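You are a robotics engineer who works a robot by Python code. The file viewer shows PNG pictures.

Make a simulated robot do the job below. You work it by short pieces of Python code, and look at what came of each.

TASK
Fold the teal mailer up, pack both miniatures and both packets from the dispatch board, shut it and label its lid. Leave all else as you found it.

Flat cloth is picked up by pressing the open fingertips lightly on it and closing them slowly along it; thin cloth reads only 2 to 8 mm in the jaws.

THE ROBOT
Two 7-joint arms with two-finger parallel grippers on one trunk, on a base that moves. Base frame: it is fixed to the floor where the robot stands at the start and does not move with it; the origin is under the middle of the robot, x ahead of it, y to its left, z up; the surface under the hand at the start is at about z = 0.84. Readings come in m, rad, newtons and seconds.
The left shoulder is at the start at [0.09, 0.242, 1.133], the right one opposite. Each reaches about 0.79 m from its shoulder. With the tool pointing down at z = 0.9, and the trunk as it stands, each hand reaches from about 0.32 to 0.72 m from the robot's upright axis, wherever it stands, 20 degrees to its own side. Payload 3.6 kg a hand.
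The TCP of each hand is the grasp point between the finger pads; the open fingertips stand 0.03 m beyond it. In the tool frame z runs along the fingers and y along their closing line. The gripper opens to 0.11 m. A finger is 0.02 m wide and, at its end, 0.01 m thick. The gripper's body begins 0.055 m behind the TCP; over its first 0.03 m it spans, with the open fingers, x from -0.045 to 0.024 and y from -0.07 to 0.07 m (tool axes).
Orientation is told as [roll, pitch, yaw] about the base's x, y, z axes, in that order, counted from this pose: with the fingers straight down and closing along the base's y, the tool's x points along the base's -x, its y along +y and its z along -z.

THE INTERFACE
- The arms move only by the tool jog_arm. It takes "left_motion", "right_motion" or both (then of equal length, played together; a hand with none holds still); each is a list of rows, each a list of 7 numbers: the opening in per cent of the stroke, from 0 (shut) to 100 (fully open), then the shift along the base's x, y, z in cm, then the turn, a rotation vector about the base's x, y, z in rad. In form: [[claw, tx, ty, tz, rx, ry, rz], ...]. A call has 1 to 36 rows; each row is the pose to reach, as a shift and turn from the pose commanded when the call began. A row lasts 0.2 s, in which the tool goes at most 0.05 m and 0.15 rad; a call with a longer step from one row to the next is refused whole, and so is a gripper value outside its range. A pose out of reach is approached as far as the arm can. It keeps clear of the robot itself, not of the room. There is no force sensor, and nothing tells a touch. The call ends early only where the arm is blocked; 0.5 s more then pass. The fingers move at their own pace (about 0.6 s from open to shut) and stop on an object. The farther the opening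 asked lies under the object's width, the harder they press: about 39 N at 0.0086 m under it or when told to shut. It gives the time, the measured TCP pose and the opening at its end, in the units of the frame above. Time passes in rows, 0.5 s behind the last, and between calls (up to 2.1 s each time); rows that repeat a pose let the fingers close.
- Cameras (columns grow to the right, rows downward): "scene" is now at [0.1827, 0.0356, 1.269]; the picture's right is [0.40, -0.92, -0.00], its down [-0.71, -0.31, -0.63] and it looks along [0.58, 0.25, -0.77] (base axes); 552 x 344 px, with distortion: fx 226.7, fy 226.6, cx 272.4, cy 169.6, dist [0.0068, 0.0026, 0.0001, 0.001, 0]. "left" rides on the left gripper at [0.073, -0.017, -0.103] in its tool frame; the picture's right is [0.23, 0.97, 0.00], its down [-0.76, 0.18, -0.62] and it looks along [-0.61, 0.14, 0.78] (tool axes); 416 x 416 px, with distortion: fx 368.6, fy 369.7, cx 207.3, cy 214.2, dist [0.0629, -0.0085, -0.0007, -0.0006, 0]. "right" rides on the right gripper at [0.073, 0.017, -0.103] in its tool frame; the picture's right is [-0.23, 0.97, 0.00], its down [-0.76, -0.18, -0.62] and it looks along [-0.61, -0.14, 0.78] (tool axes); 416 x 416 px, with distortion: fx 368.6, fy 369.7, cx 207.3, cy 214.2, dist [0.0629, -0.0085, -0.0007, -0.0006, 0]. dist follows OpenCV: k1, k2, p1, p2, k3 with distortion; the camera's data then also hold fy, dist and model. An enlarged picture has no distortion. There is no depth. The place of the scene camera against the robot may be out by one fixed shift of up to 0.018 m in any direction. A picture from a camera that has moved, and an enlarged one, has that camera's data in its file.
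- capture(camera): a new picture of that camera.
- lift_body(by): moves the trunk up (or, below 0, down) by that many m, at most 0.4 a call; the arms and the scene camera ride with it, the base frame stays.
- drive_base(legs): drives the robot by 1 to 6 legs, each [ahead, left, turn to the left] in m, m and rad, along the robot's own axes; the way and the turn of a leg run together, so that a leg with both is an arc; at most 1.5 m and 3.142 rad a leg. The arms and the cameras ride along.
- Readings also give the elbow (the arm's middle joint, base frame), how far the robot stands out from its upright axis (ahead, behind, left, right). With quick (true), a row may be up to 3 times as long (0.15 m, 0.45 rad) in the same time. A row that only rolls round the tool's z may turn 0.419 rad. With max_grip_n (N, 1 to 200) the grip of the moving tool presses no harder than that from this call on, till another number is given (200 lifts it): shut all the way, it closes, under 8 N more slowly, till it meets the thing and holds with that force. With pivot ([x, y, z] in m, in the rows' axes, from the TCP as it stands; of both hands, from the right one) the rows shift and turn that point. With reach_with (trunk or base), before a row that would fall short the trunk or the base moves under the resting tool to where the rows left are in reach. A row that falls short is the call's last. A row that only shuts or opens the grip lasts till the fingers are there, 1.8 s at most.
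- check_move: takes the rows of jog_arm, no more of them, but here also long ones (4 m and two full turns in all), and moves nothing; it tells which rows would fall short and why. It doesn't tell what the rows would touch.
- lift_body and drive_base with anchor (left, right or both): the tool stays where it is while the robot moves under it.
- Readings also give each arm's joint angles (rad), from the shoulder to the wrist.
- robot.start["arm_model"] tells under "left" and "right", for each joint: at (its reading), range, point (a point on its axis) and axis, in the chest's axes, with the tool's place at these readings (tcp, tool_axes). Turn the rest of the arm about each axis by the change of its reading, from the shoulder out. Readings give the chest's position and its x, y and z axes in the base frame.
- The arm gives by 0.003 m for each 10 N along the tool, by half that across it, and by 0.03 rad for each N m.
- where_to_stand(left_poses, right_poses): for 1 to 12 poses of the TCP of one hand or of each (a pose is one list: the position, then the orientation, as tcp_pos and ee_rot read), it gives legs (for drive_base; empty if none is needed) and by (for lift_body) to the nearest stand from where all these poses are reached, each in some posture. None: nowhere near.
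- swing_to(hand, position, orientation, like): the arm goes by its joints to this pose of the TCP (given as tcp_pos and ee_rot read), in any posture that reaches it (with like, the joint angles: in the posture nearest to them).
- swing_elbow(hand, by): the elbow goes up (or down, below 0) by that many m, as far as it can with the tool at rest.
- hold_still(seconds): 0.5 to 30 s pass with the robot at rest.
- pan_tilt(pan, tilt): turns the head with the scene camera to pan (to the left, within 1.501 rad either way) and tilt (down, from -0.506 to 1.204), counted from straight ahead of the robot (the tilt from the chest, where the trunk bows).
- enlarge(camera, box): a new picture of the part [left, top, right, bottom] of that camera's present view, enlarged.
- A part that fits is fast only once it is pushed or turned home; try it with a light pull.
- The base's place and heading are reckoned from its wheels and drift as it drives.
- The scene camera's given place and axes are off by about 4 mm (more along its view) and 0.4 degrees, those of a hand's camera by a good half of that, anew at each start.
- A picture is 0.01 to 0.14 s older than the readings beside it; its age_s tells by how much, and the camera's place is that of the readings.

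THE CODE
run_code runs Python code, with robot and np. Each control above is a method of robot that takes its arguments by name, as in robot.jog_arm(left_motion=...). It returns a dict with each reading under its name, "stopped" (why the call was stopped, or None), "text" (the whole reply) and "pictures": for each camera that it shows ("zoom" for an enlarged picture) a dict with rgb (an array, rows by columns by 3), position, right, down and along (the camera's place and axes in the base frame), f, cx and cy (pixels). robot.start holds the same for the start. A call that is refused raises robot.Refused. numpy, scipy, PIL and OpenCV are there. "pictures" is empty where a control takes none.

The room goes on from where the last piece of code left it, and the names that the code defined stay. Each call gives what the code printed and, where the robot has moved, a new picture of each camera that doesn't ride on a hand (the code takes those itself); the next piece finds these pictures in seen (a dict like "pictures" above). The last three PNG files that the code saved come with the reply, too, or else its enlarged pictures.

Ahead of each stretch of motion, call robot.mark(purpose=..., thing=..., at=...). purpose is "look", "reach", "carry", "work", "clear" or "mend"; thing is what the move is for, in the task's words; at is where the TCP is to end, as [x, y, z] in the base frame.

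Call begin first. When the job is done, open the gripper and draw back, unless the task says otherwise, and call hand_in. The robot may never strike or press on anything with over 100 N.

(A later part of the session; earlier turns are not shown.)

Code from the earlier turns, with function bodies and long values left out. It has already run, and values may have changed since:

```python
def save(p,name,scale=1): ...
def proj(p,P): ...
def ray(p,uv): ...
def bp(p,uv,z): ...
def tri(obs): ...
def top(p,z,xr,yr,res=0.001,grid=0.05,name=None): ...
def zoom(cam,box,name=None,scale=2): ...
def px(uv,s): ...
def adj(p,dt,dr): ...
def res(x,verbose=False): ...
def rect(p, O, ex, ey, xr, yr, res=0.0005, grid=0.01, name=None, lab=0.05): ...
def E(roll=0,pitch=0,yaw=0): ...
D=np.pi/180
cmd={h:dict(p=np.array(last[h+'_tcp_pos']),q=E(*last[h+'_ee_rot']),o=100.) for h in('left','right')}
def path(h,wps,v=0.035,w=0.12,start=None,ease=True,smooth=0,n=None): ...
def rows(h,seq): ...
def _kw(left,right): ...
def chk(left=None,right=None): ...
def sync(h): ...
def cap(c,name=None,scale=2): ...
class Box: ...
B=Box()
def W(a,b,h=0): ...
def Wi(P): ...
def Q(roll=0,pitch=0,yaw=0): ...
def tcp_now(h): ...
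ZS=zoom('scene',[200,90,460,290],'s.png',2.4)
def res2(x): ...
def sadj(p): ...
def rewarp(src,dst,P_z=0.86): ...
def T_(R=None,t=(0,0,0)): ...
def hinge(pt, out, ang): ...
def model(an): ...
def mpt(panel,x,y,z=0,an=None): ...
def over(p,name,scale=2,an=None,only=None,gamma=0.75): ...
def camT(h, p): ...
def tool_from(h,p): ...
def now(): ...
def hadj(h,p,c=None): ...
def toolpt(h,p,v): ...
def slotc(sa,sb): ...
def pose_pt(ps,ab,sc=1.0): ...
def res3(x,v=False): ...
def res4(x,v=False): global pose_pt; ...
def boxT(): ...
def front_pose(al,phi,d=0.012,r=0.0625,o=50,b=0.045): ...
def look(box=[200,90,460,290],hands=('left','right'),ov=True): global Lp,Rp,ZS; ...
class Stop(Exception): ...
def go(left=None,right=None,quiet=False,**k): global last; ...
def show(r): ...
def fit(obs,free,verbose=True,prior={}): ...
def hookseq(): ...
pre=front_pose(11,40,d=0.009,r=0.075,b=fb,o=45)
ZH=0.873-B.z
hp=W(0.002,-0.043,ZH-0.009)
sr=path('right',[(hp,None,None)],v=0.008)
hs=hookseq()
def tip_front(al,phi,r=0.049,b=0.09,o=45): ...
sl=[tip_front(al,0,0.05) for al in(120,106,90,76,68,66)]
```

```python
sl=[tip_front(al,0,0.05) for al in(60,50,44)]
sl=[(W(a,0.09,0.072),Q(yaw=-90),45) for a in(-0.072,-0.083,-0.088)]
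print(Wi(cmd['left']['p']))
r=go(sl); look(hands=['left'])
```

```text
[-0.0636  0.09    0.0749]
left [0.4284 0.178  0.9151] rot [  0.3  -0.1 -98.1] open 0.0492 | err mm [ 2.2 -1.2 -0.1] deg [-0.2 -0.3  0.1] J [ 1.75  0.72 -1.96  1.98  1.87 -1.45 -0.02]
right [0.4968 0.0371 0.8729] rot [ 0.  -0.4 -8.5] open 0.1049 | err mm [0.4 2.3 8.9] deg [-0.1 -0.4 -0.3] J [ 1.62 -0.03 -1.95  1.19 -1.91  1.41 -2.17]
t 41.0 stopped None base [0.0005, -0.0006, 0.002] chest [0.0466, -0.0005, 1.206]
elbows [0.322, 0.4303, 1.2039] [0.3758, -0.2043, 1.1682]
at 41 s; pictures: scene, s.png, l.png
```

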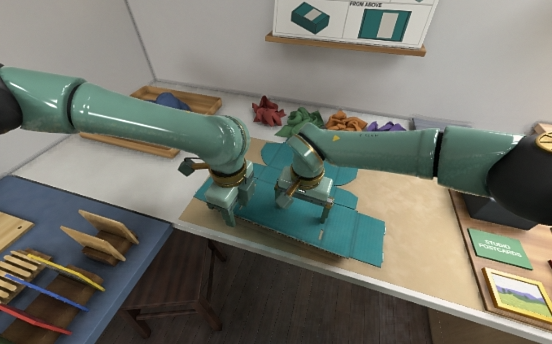

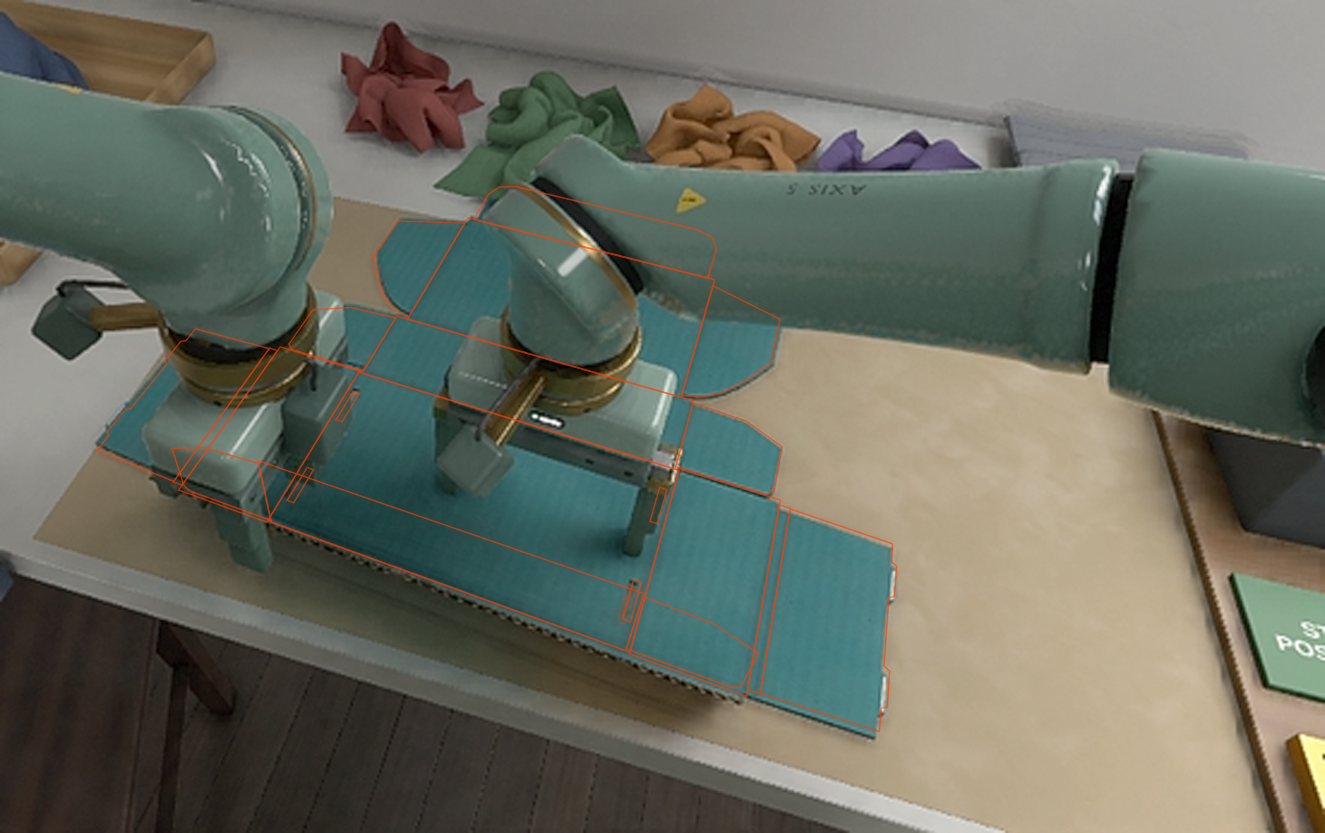

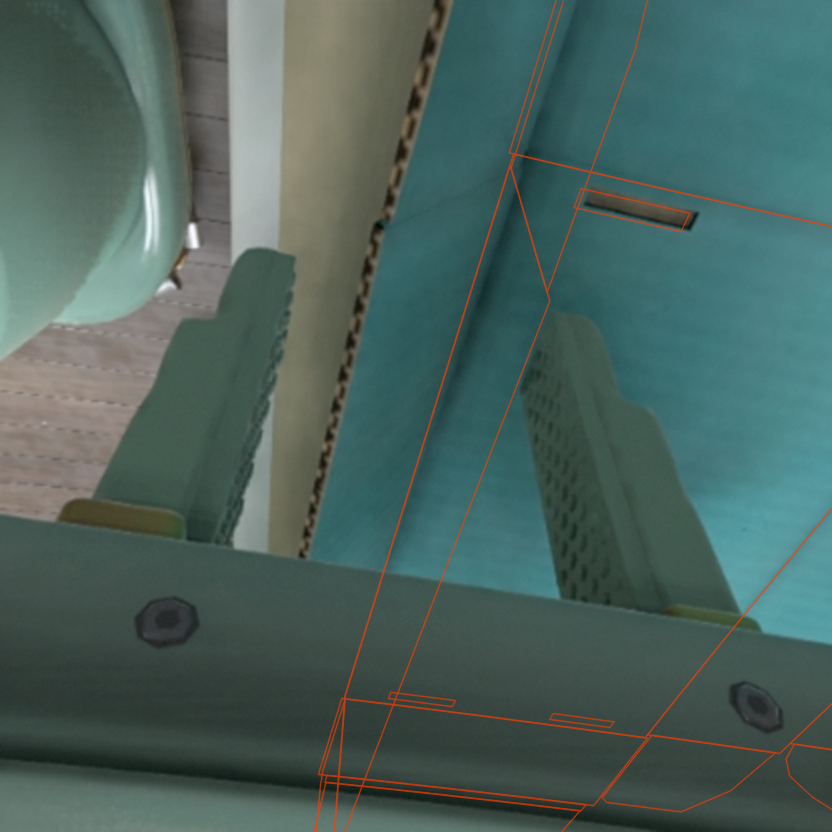

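```python
B.an={'f':60}
fit([(ZS,2.4,'base',(-0.03475,-0.1065),(630,603)),(ZS,2.4,'ir',(0.06,-0.06),(874,736)),(ZS,2.4,'ir',(0.06,0.06),(889,546)),(ZS,2.4,'wl',(0.0525,-0.103),(401,219)),(ZS,2.4,'il',(0.06,0.06),(98,442)),
 (Lp,2,'base',(-0.0483,0.1042),(584,208)),(Lp,2,'base',(-0.0212,0.1042),(692,231)),(Lp,2,'f',(0.0625,-0.1103),(384,226)),(ZS,2.4,'fr',(0.061,-0.044),(744,697))],['x','y','yaw','f'])
zoom('scene',[262,0,440,60],'a.png',2.5)
over(Lp,'l.png')
```

```text
{'x': 0.5015, 'y': 0.0782, 'yaw': -0.1589, 'f': 60.4021} res [[-0.3, -1.1], [0.5, -0.3], [1.4, 0.7], [0.4, 0.0], [0.5, 0.6], [1.0, -2.2], [0.2, -0.9], [-0.6, 1.8], [-0.1, 1.2]]
at 41 s; pictures: a.png, l.png
```

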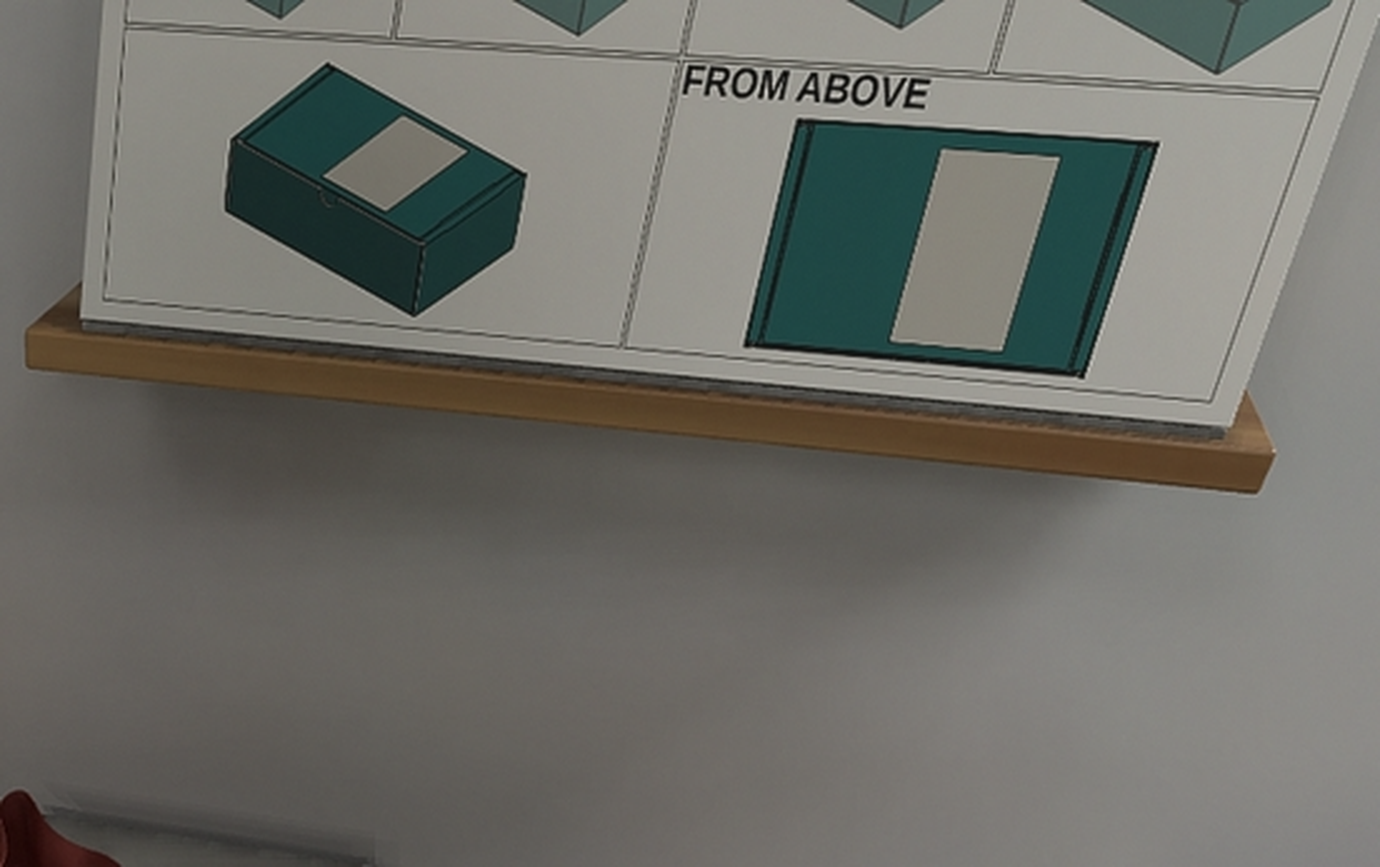

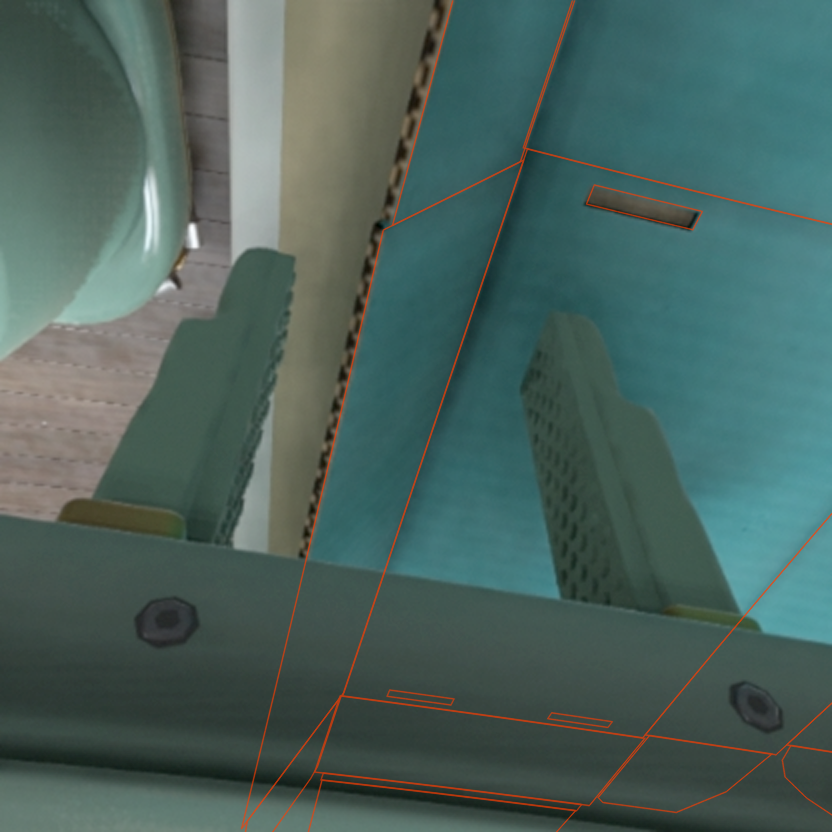

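```python
hp=W(0.024,-0.043,ZH-0.008)
sr=path('right',[(cmd['right']['p']+[0.002,0,0.016],None,None),(hp+[0,0,0.015],Q(),None),(hp,None,None)],v=0.012,smooth=0.4)
c=cmd['left']; 
sl=[(c['p'],c['q'],45)]*(len(sr)-2)+[tip_front(al,0,0.05) for al in(52,66,82,98,113,126,138,147,151)]
chk(sl,sr)
r=go(sl,sr); B.an={'f':150}; look(hands=['left'])
```

```text
every row is in reach
left [0.5168 0.1661 0.9049] rot [ -0.5  -0.1 -99.1] open 0.0503 | err mm [-0.1 -0.8  5.9] deg [0.  0.5 0. ] J [ 1.67  0.54 -1.88  1.53  2.   -1.48 -0.31]
right [0.5184 0.0327 0.8736] rot [ 0.1 -0.2 -9.1] open 0.1049 | err mm [0.  0.8 8.6] deg [ 0.1 -0.2  0.1] J [ 1.61 -0.06 -1.95  1.06 -1.87  1.42 -2.27]
t 44.1 stopped None base [0.0005, -0.0006, 0.002] chest [0.0452, 0.0002, 1.2065]
elbows [0.3493, 0.3781, 1.1857] [0.3764, -0.1944, 1.1652]
at 45 s; pictures: scene, s.png, l.png
```

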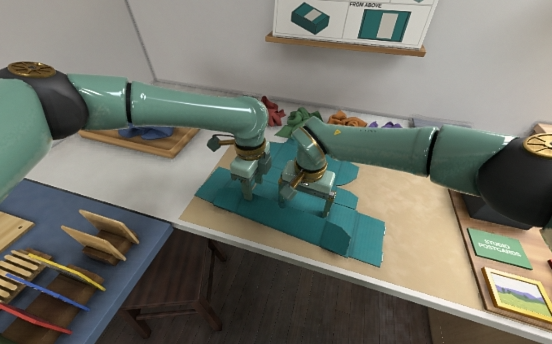

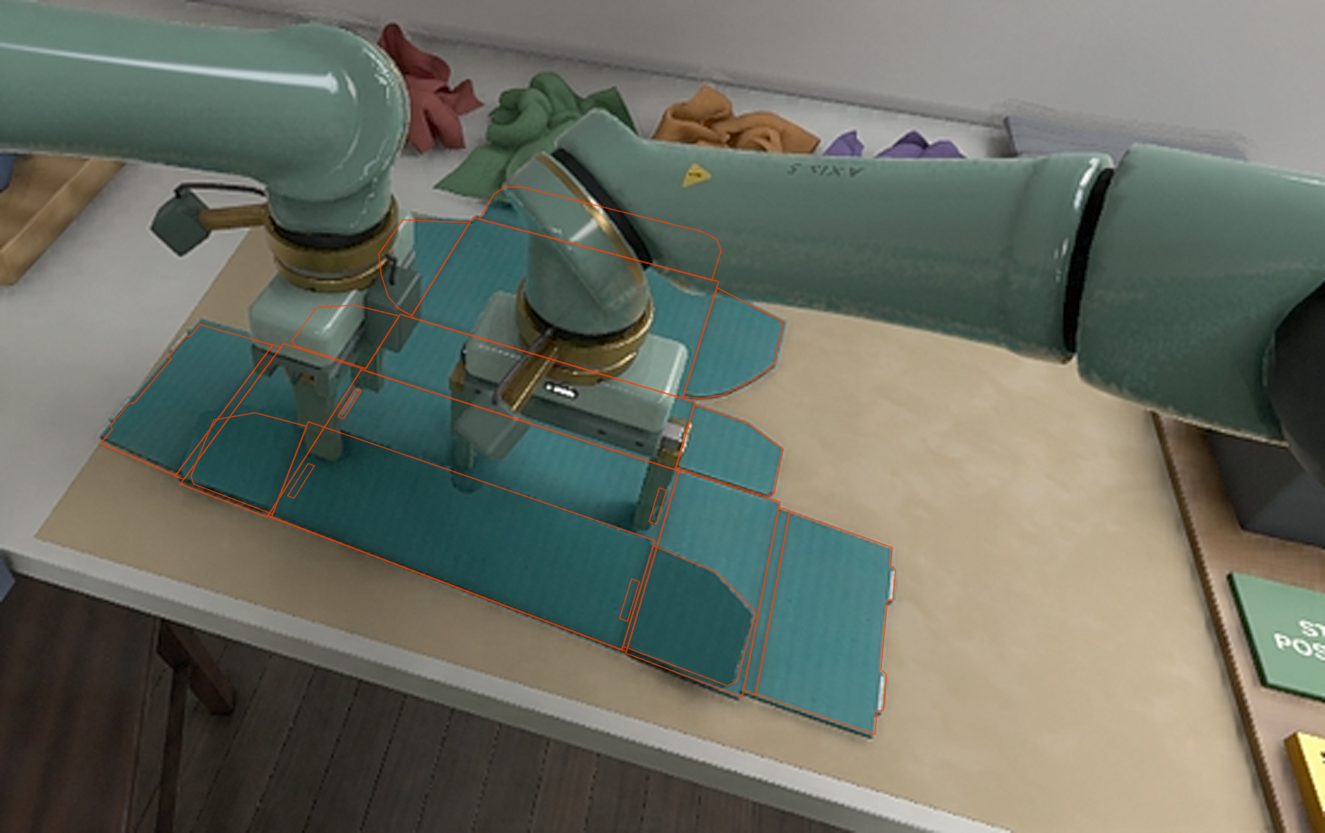

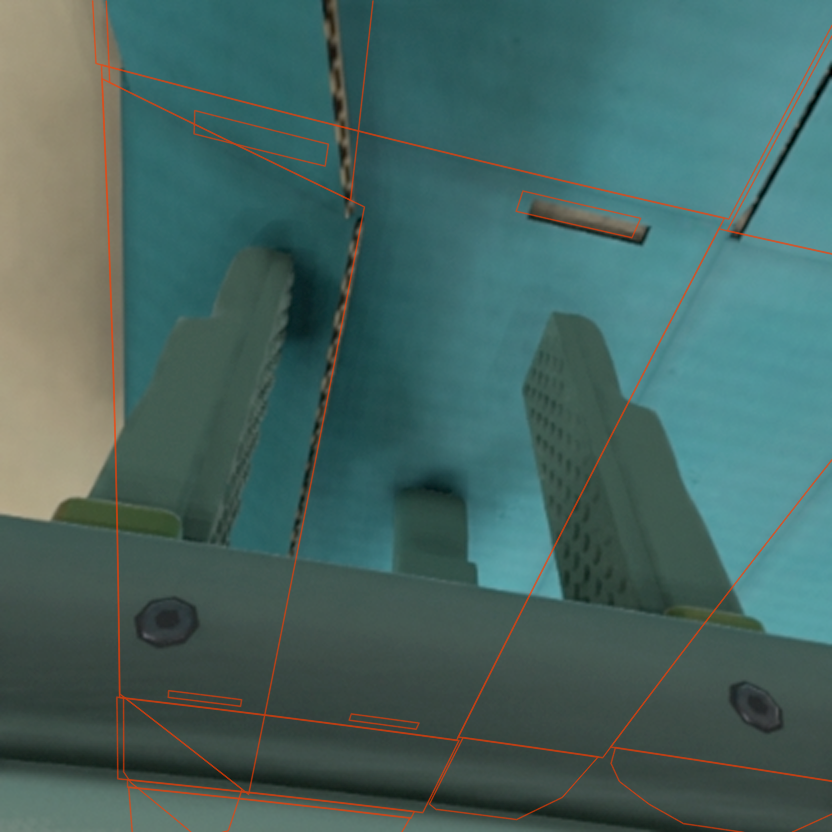

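```python
Zs=sadj(zoom('scene',[268,195,388,270]))
Zl=hadj('left',zoom('left',[30,0,230,200]))
B.an={'f':143,'fl':-8}
fit([(ZS,2.4,'ir',(0.06,-0.06),(873,736)),(ZS,2.4,'ir',(0.06,0.06),(890,548)),(ZS,2.4,'wl',(0.0525,-0.103),(404,215)),(ZS,2.4,'il',(0.06,0.06),(101,436)),
 (Lp,2,'base',(0.0212,0.1042),(527,218)),(Lp,2,'base',(0.0483,0.1042),(643,245)),(Lp,2,'f',(0.0625,-0.1103),(363,208)),(ZS,2.4,'f',(0.0625,0.1103),(655,540))],['x','y','yaw','f'])
over(Zs,'a.png',2.4); over(Zl,'b.png',2.4); now()
```

```text
{'x': 0.5028, 'y': 0.0782, 'yaw': -0.1713, 'f': 145.9247} res [[-0.4, 0.1], [1.0, 0.7], [1.2, 1.2], [0.7, 0.8], [-0.1, -2.2], [-0.7, -1.9], [0.9, 2.6], [-0.6, -0.2]]
left [0.5185 0.1659 0.9021] err mm [ 1.6 -1.   3.1] deg [0.  0.5 0.2]
right [0.5176 0.0313 0.8727] err mm [-0.8 -0.6  7.7] deg [-0.1 -0.2 -0.1]
at 45 s; pictures: a.png, b.png
```

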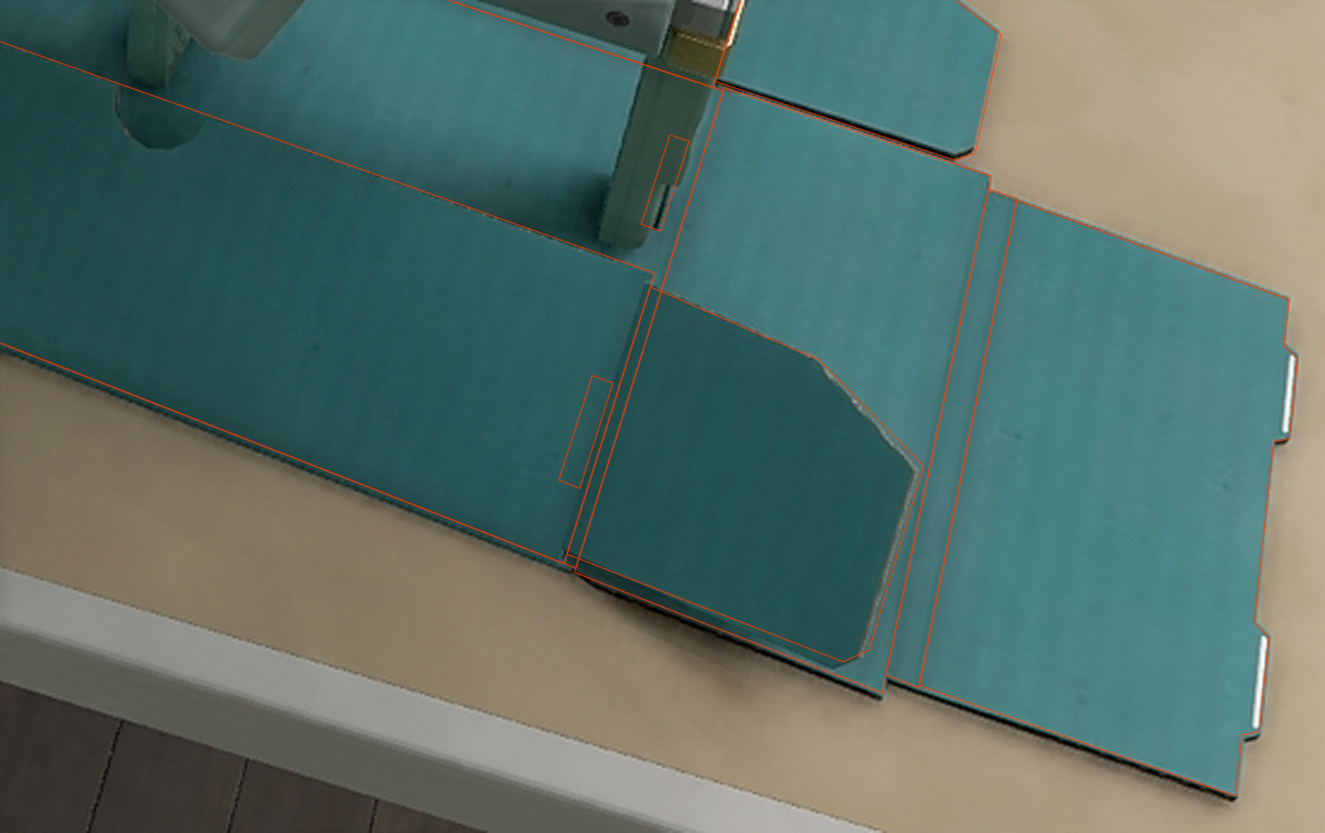

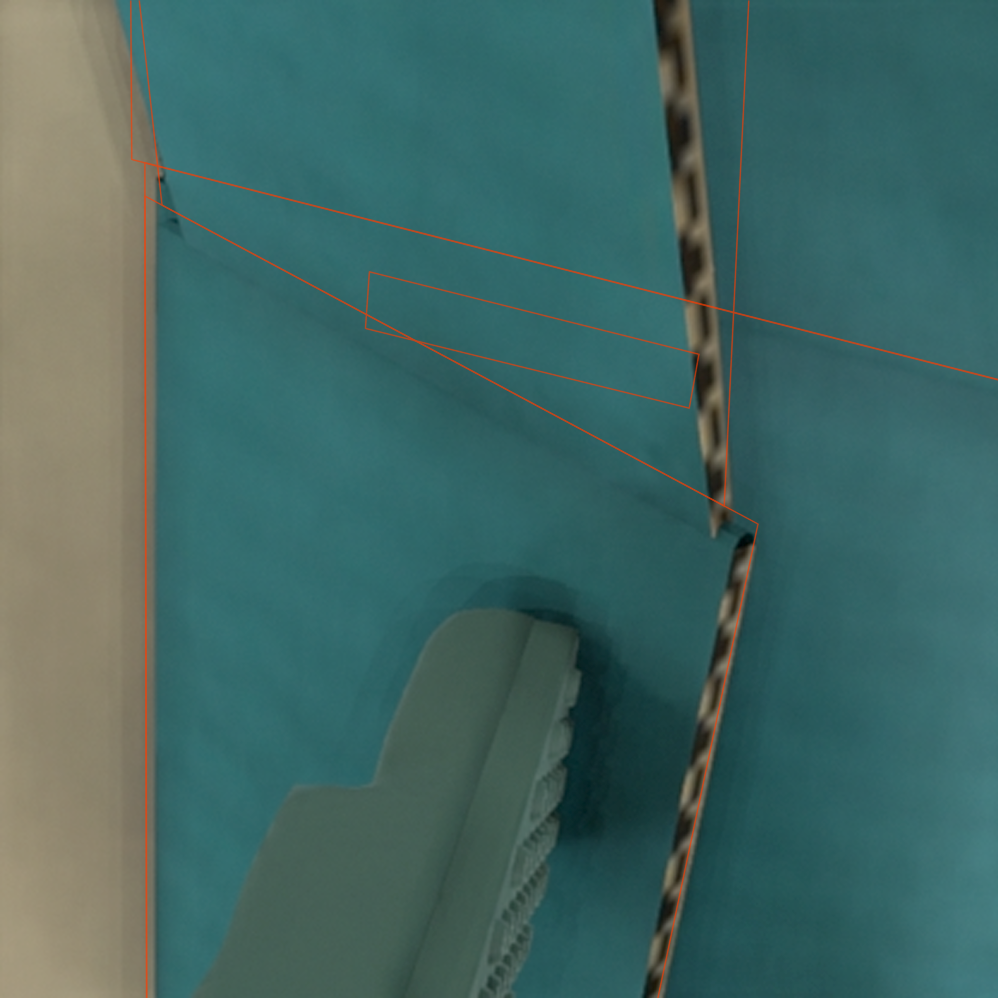

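```python
B.an['fl']=0
Zs=sadj(zoom('scene',[195,160,285,217]))
over(Zs,'a.png',2.4); over(Zs,'b.png',2.4,only=['none']); Lp=hadj('left',cap('left')); over(Lp,'l.png')
```

```text
at 45 s; pictures: a.png, b.png, l.png
```

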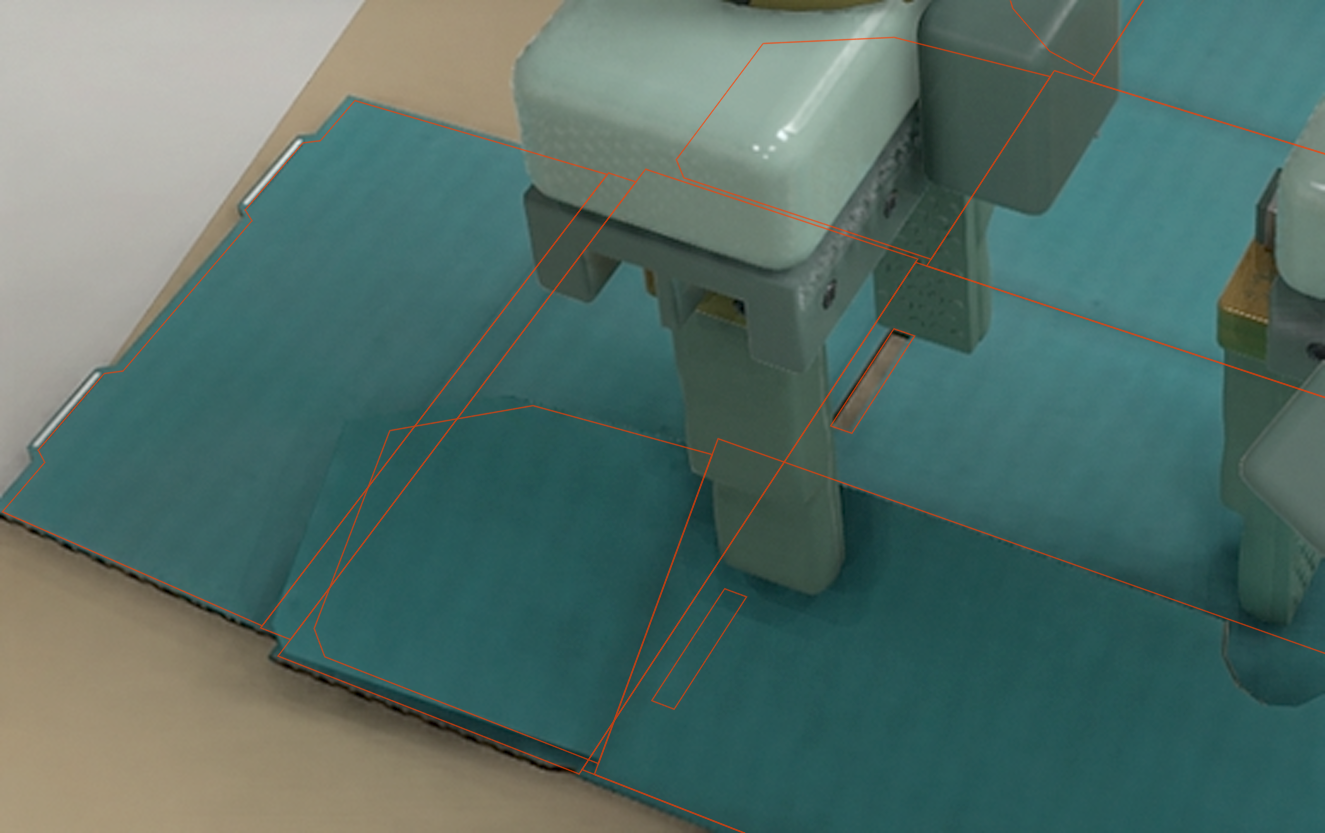

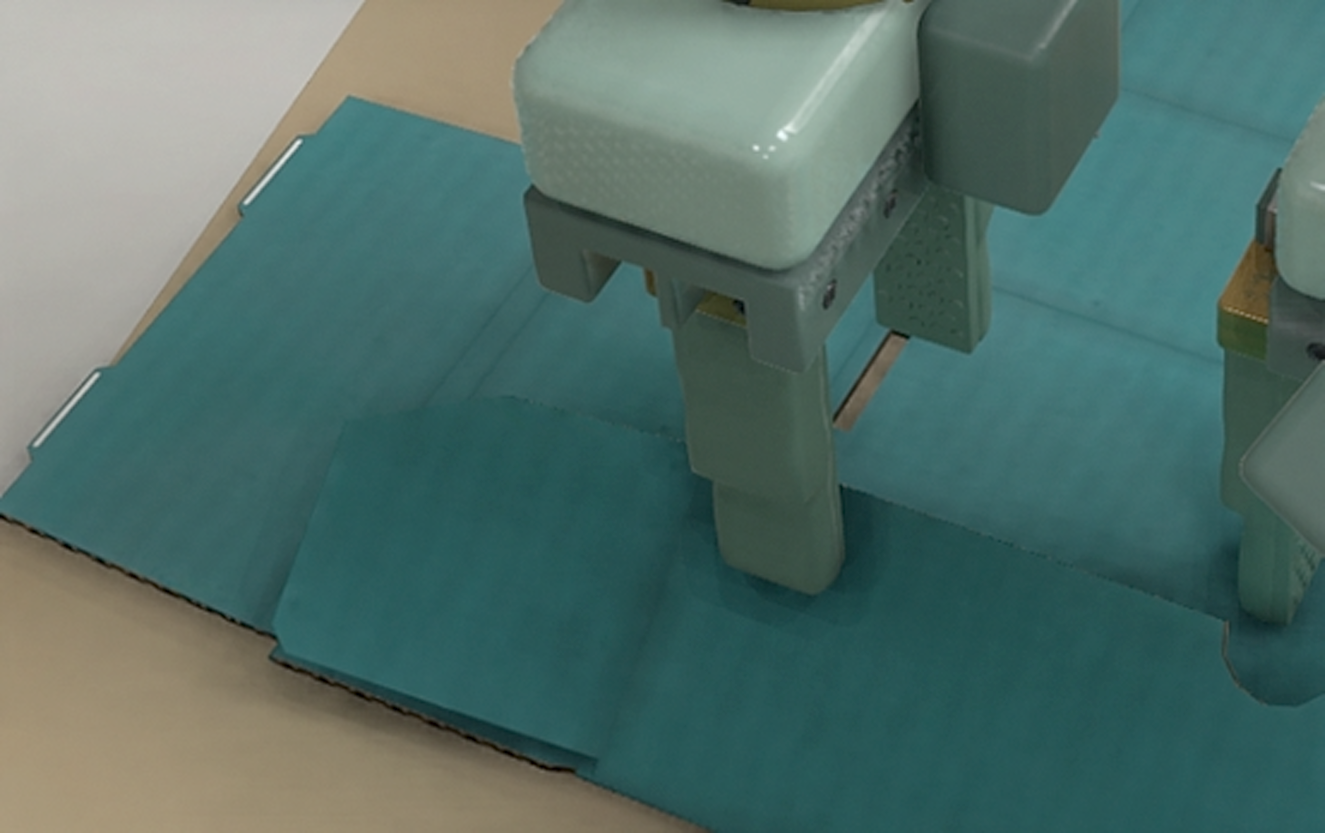

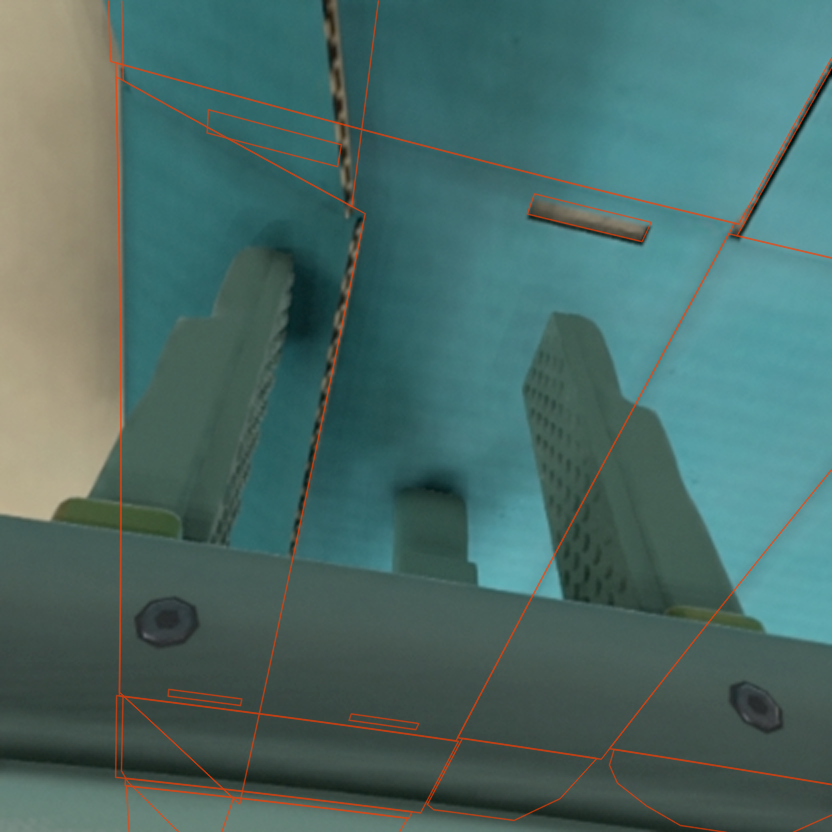

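```python
sl=[tip_front(al,0,0.051) for al in(155,161,166,169,170)]
r=go(sl); B.an={'f':165}; look(hands=['left']); now()
```

```text
left [0.5282 0.1648 0.8902] rot [ -0.9   0.  -99.8] open 0.0499 | err mm [ 1.9 -0.7  6.4] deg [0.1 0.8 0. ] J [ 1.64  0.51 -1.87  1.45  1.99 -1.48 -0.36]
right [0.5185 0.0325 0.8736] rot [ 0.1 -0.2 -8.9] open 0.1051 | err mm [0.1 0.6 8.6] deg [ 0.1 -0.2  0.2] J [ 1.61 -0.06 -1.95  1.07 -1.87  1.42 -2.27]
t 46.3 stopped None base [0.0006, -0.0006, 0.002] chest [0.0455, -0.0, 1.2063]
elbows [0.3534, 0.3685, 1.1744] [0.3724, -0.1943, 1.1655]
left [0.529  0.1632 0.8896] err mm [ 2.8 -2.3  5.7] deg [0.2 0.5 0.1]
right [0.5176 0.0312 0.8728] err mm [-0.8 -0.7  7.8] deg [-0.1 -0.2 -0. ]
at 47 s; pictures: scene, s.png, l.png
```

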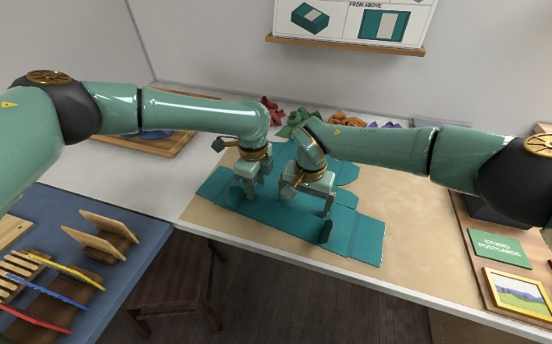

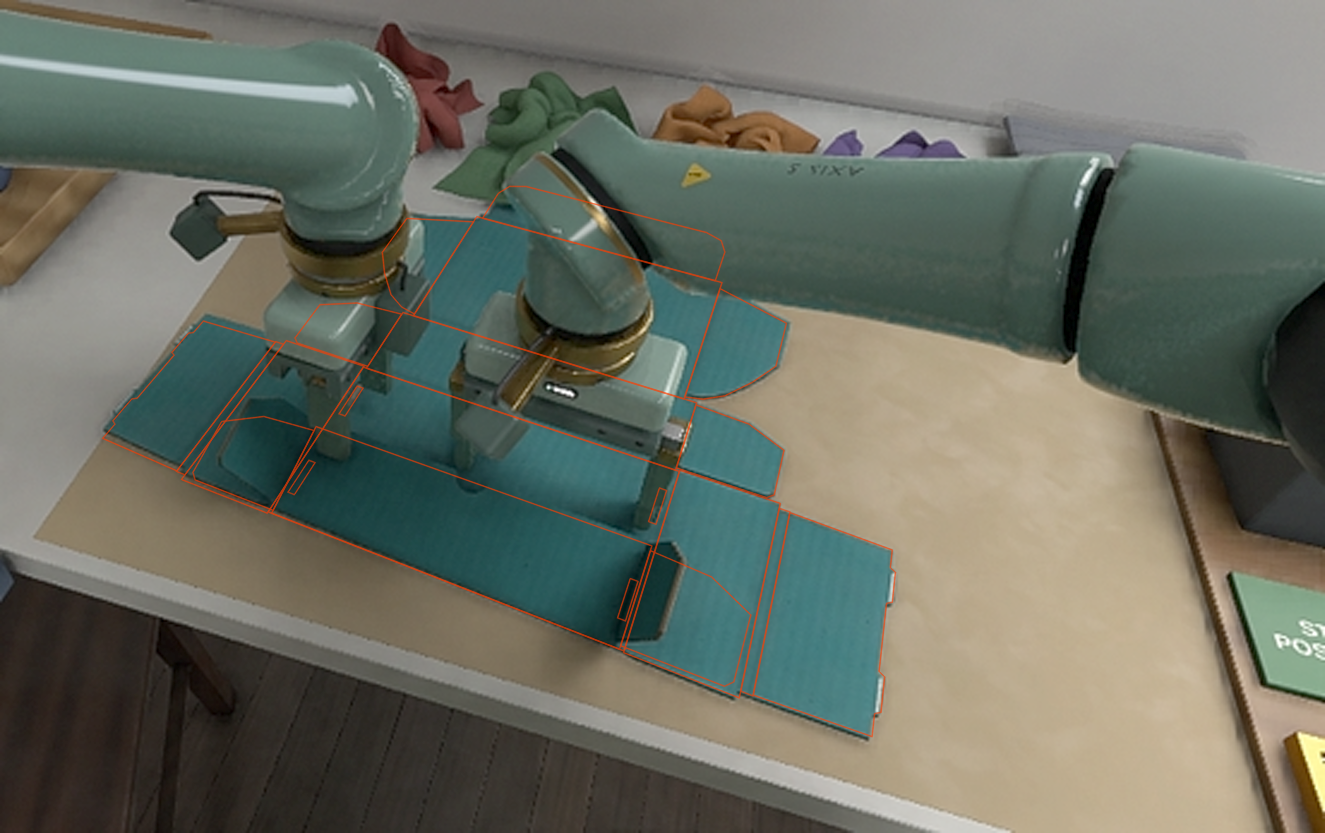

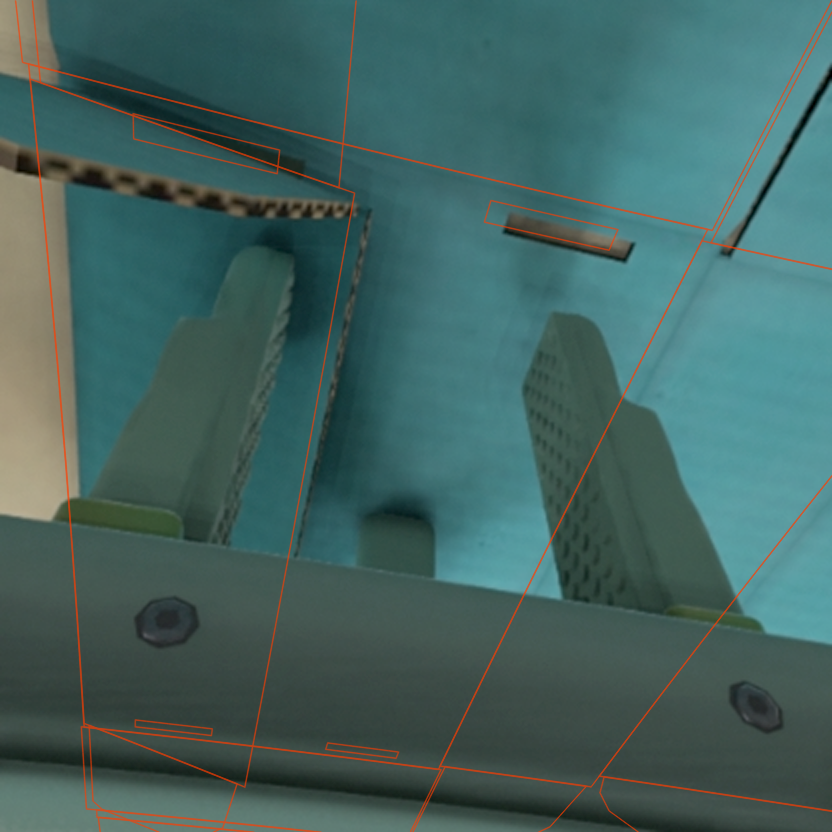

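```python
B.c[0]+=0.002; B.yaw-=0.012
sl=[tip_front(al,0,0.051) for al in(163,150,134,117,100,83,68,58,55)]
r=go(sl); B.an={'f':80}; look(hands=['left'],ov=False)
```

```text
left [0.4513 0.1807 0.915 ] rot [   0.2   -0.1 -100.3] open 0.0494 | err mm [1.3 0.8 1.1] deg [-0.1 -0.2  0.2] J [ 1.74  0.7  -1.94  1.88  1.91 -1.46 -0.14]
right [0.5188 0.0326 0.8735] rot [ 0.1  0.1 -9.1] open 0.1049 | err mm [0.4 0.7 8.5] deg [ 0.1  0.  -0. ] J [ 1.61 -0.05 -1.95  1.07 -1.87  1.42 -2.27]
t 48.7 stopped None base [0.0005, -0.0006, 0.002] chest [0.0451, 0.0012, 1.206]
elbows [0.3241, 0.422, 1.2019] [0.3724, -0.1943, 1.1655]
at 49 s; pictures: scene, s.png, l.png
```

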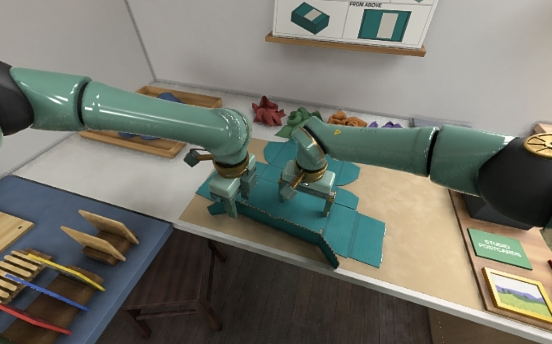

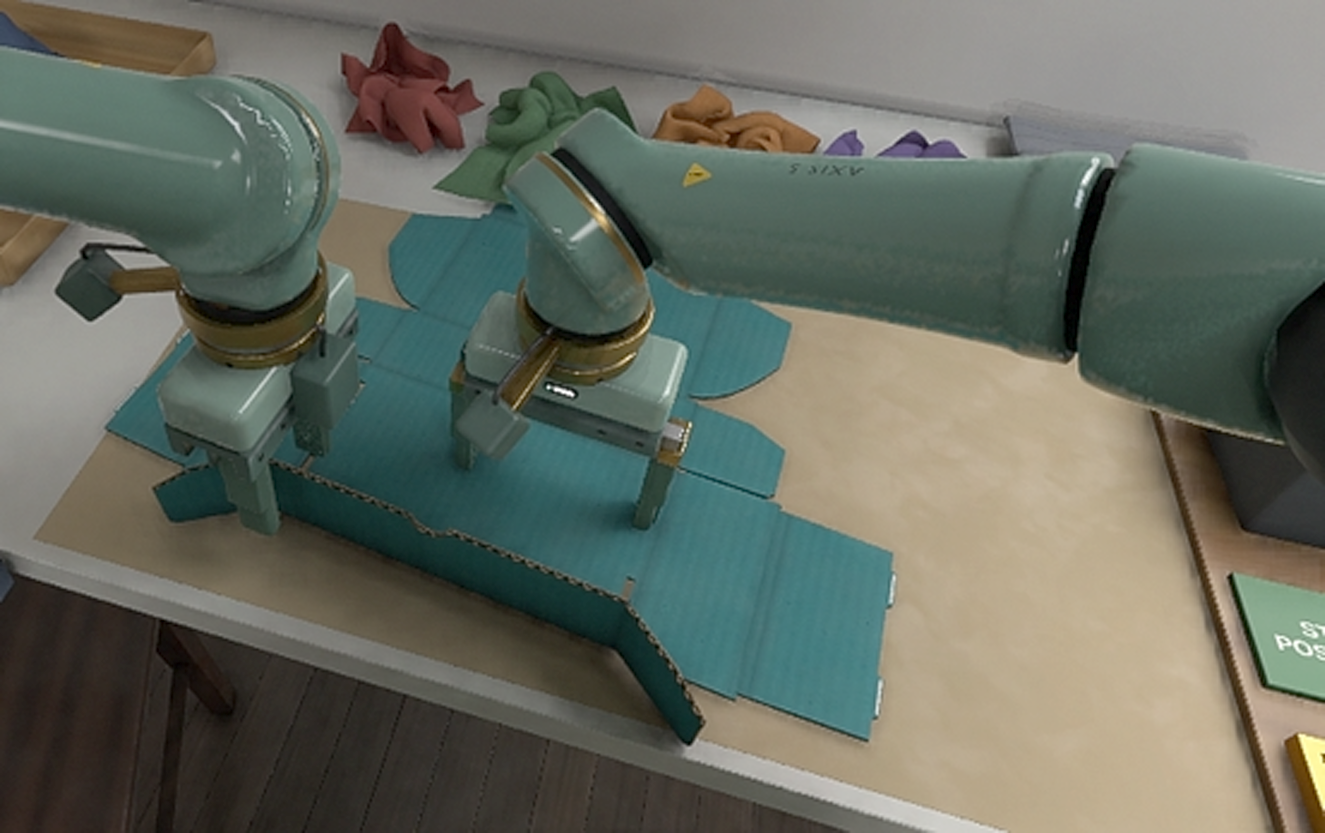

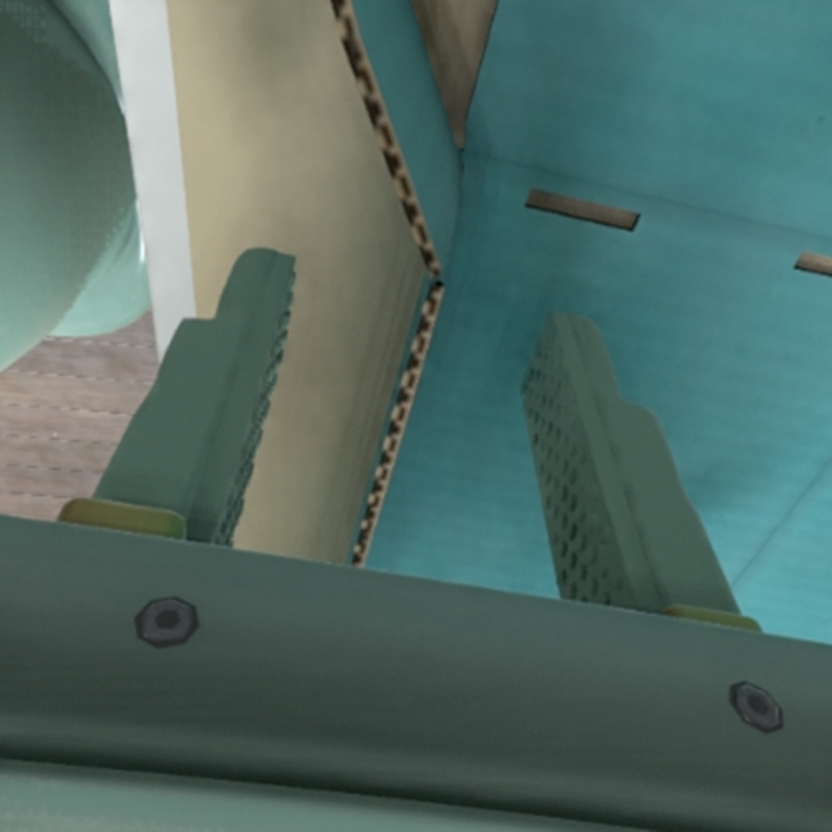

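```python
B.an={'f':85,'fl':-35,'fr':-35}
fit([(ZS,2.4,'ir',(0.06,-0.06),(868,738)),(ZS,2.4,'ir',(0.06,0.06),(892,553)),(ZS,2.4,'wl',(0.0525,-0.103),(412,214)),(ZS,2.4,'il',(0.06,0.06),(106,427)),(ZS,2.4,'wr',(0.0525,0.103),(791,324)),
 (Lp,2,'base',(-0.0483,0.1042),(527,208)),(Lp,2,'base',(-0.0212,0.1042),(634,231)),(Lp,2,'f',(0.0625,-0.1103),(443,285)),(ZS,2.4,'f',(0.0625,0.1103),(626,598)),
 (ZS,2.4,'fr',(0.061,-0.044),(705,722)),(ZS,2.4,'fr',(0.057,-0.002),(686,741)),(ZS,2.4,'fl',(0.061,0.044),(153,488)),(ZS,2.4,'fl',(0.057,0.002),(174,521))],['x','y','yaw','f','fl','fr'])
over(ZS,'s.png',2.4); over(Lp,'l.png')
```

```text
{'x': 0.5067, 'y': 0.0774, 'yaw': -0.1919, 'f': 84.3459, 'fl': -35.7346, 'fr': -36.3229} res [[0.6, 0.1], [1.0, -0.2], [1.4, 0.2], [1.3, 0.5], [1.0, 0.0], [-0.4, -2.5], [-0.2, -1.3], [-0.3, -0.0], [2.4, 0.6], [-0.3, -0.6], [-0.7, -0.8], [1.6, -0.1], [3.2, 0.0]]
at 49 s; pictures: s.png, l.png
```

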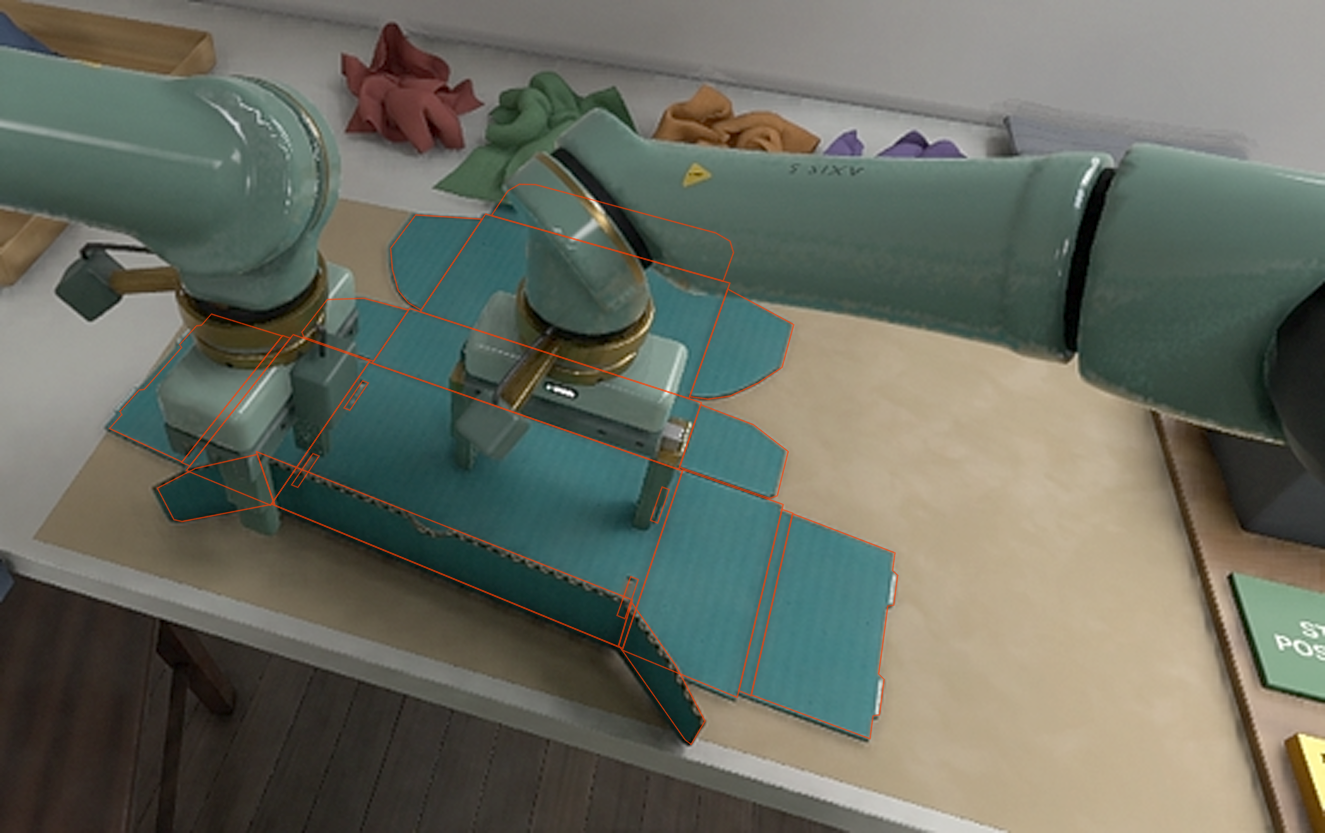

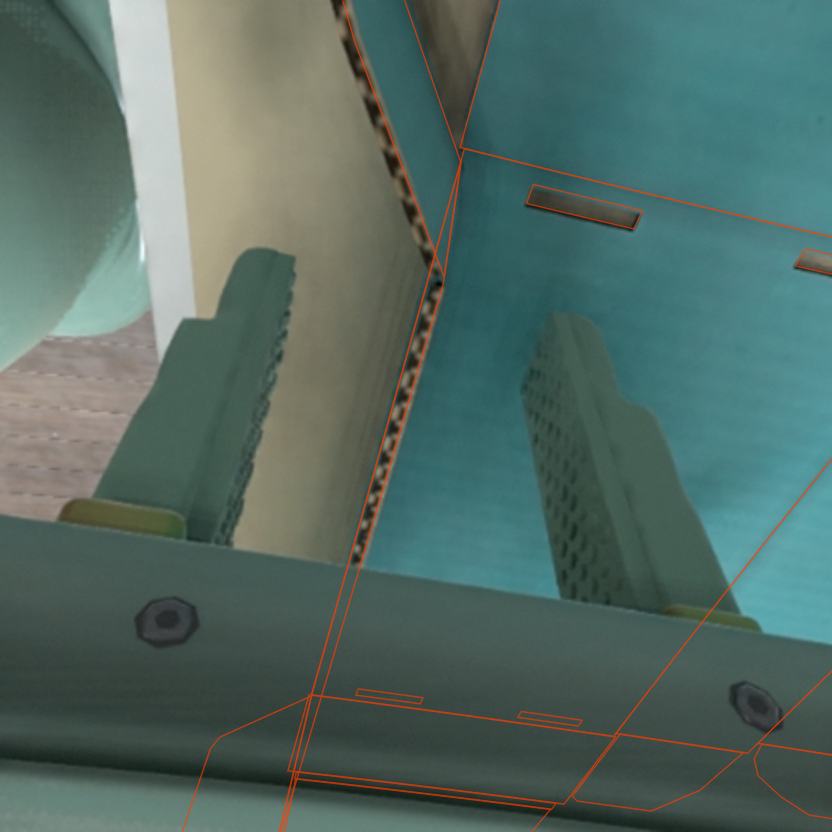

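```python
def ear_front(be,sb,s=0.04,o=None,z=0.032,a2=None):
    h=np.array([-0.0695,sb*0.111]); u=np.array([np.sin(be*D),sb*np.cos(be*D)]); n=np.array([-np.cos(be*D),sb*np.sin(be*D)])
    c=h+s*u+(0.0015+0.005*abs(n[0])+0.01*abs(n[1]))*n
    a1=c[0]-0.005
    op=0.066 if a2 is None else a1-a2
    return (W(a1-op/2,c[1],z+0.03),Q(yaw=-90),op/0.0011)
def ear_seq(sb):
    s=[ear_front(be,sb) for be in(-42,-22,0,22,44,66,88,108)]
    s+=[ear_front(be,sb,a2=a2) for be,a2 in((126,-0.086),(142,-0.080),(156,-0.076))]
    s+=[(W(-0.0655,sb*0.0715,0.062),Q(yaw=-90),12),(W(-0.0665,sb*0.071,0.062),Q(yaw=-90),4),(W(-0.0665,sb*0.071,0.062),Q(yaw=-90),4)]
    return s
st=ear_front(-58,1)
sa=path('left',[(W(-0.072,0.092,0.100),Q(yaw=-90),None),(st[0]+[0.008,-0.003,0.040],st[1],60),(st[0]+[0,0,0.02],st[1],60),st],v=0.028,smooth=0.3)
se=ear_seq(1)
for p in se: print(np.round(Wi(p[0]),3),round(p[2]))
chk(sa+se)
```

```text
[-0.143  0.133  0.062] 60
[-0.132  0.144  0.062] 60
[-0.114  0.151  0.062] 60
[-0.102  0.152  0.062] 60
[-0.088  0.148  0.062] 60
[-0.076  0.139  0.062] 60
[-0.068  0.124  0.062] 60
[-0.066  0.111  0.062] 60
[-0.06   0.098  0.062] 47
[-0.06   0.087  0.062] 36
[-0.062  0.079  0.062] 25
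[-0.066  0.072  0.062] 12
[-0.067  0.071  0.062] 4
[-0.067  0.071  0.062] 4
every row is in reach
at 49 s; pictures: scene
```

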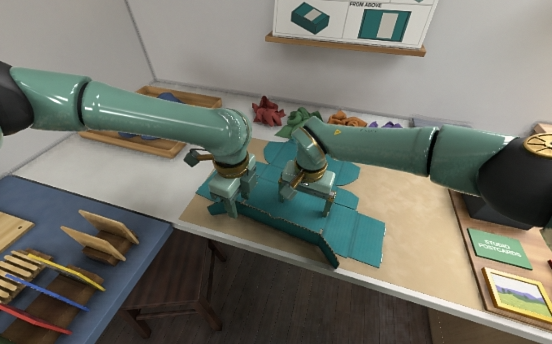

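```python
robot.mark(purpose='work',thing='left front ear of the teal mailer',at=list(se[-1][0]))
r=go(sa+se); B.an.update(f=90,fl=176); look(hands=['left'])
```

```text
left [0.4579 0.1645 0.9046] rot [   0.1    0.3 -100.5] open 0.0089 | err mm [ 2.9  4.7 -0.6] deg [ 0.3 -0.1  0.5] J [ 1.73  0.62 -1.95  1.83  1.91 -1.44 -0.13]
right [0.518  0.0313 0.8731] rot [ 0.1 -0.1 -9.1] open 0.105 | err mm [-0.4 -0.6  8.1] deg [ 0.  -0.1  0.1] J [ 1.62 -0.05 -1.95  1.08 -1.87  1.42 -2.27]
t 53.0 stopped None base [0.0005, -0.0005, 0.002] chest [0.0465, 0.0027, 1.2035]
elbows [0.3365, 0.4042, 1.1981] [0.3764, -0.1963, 1.1634]
at 53 s; pictures: scene, s.png, l.png
```

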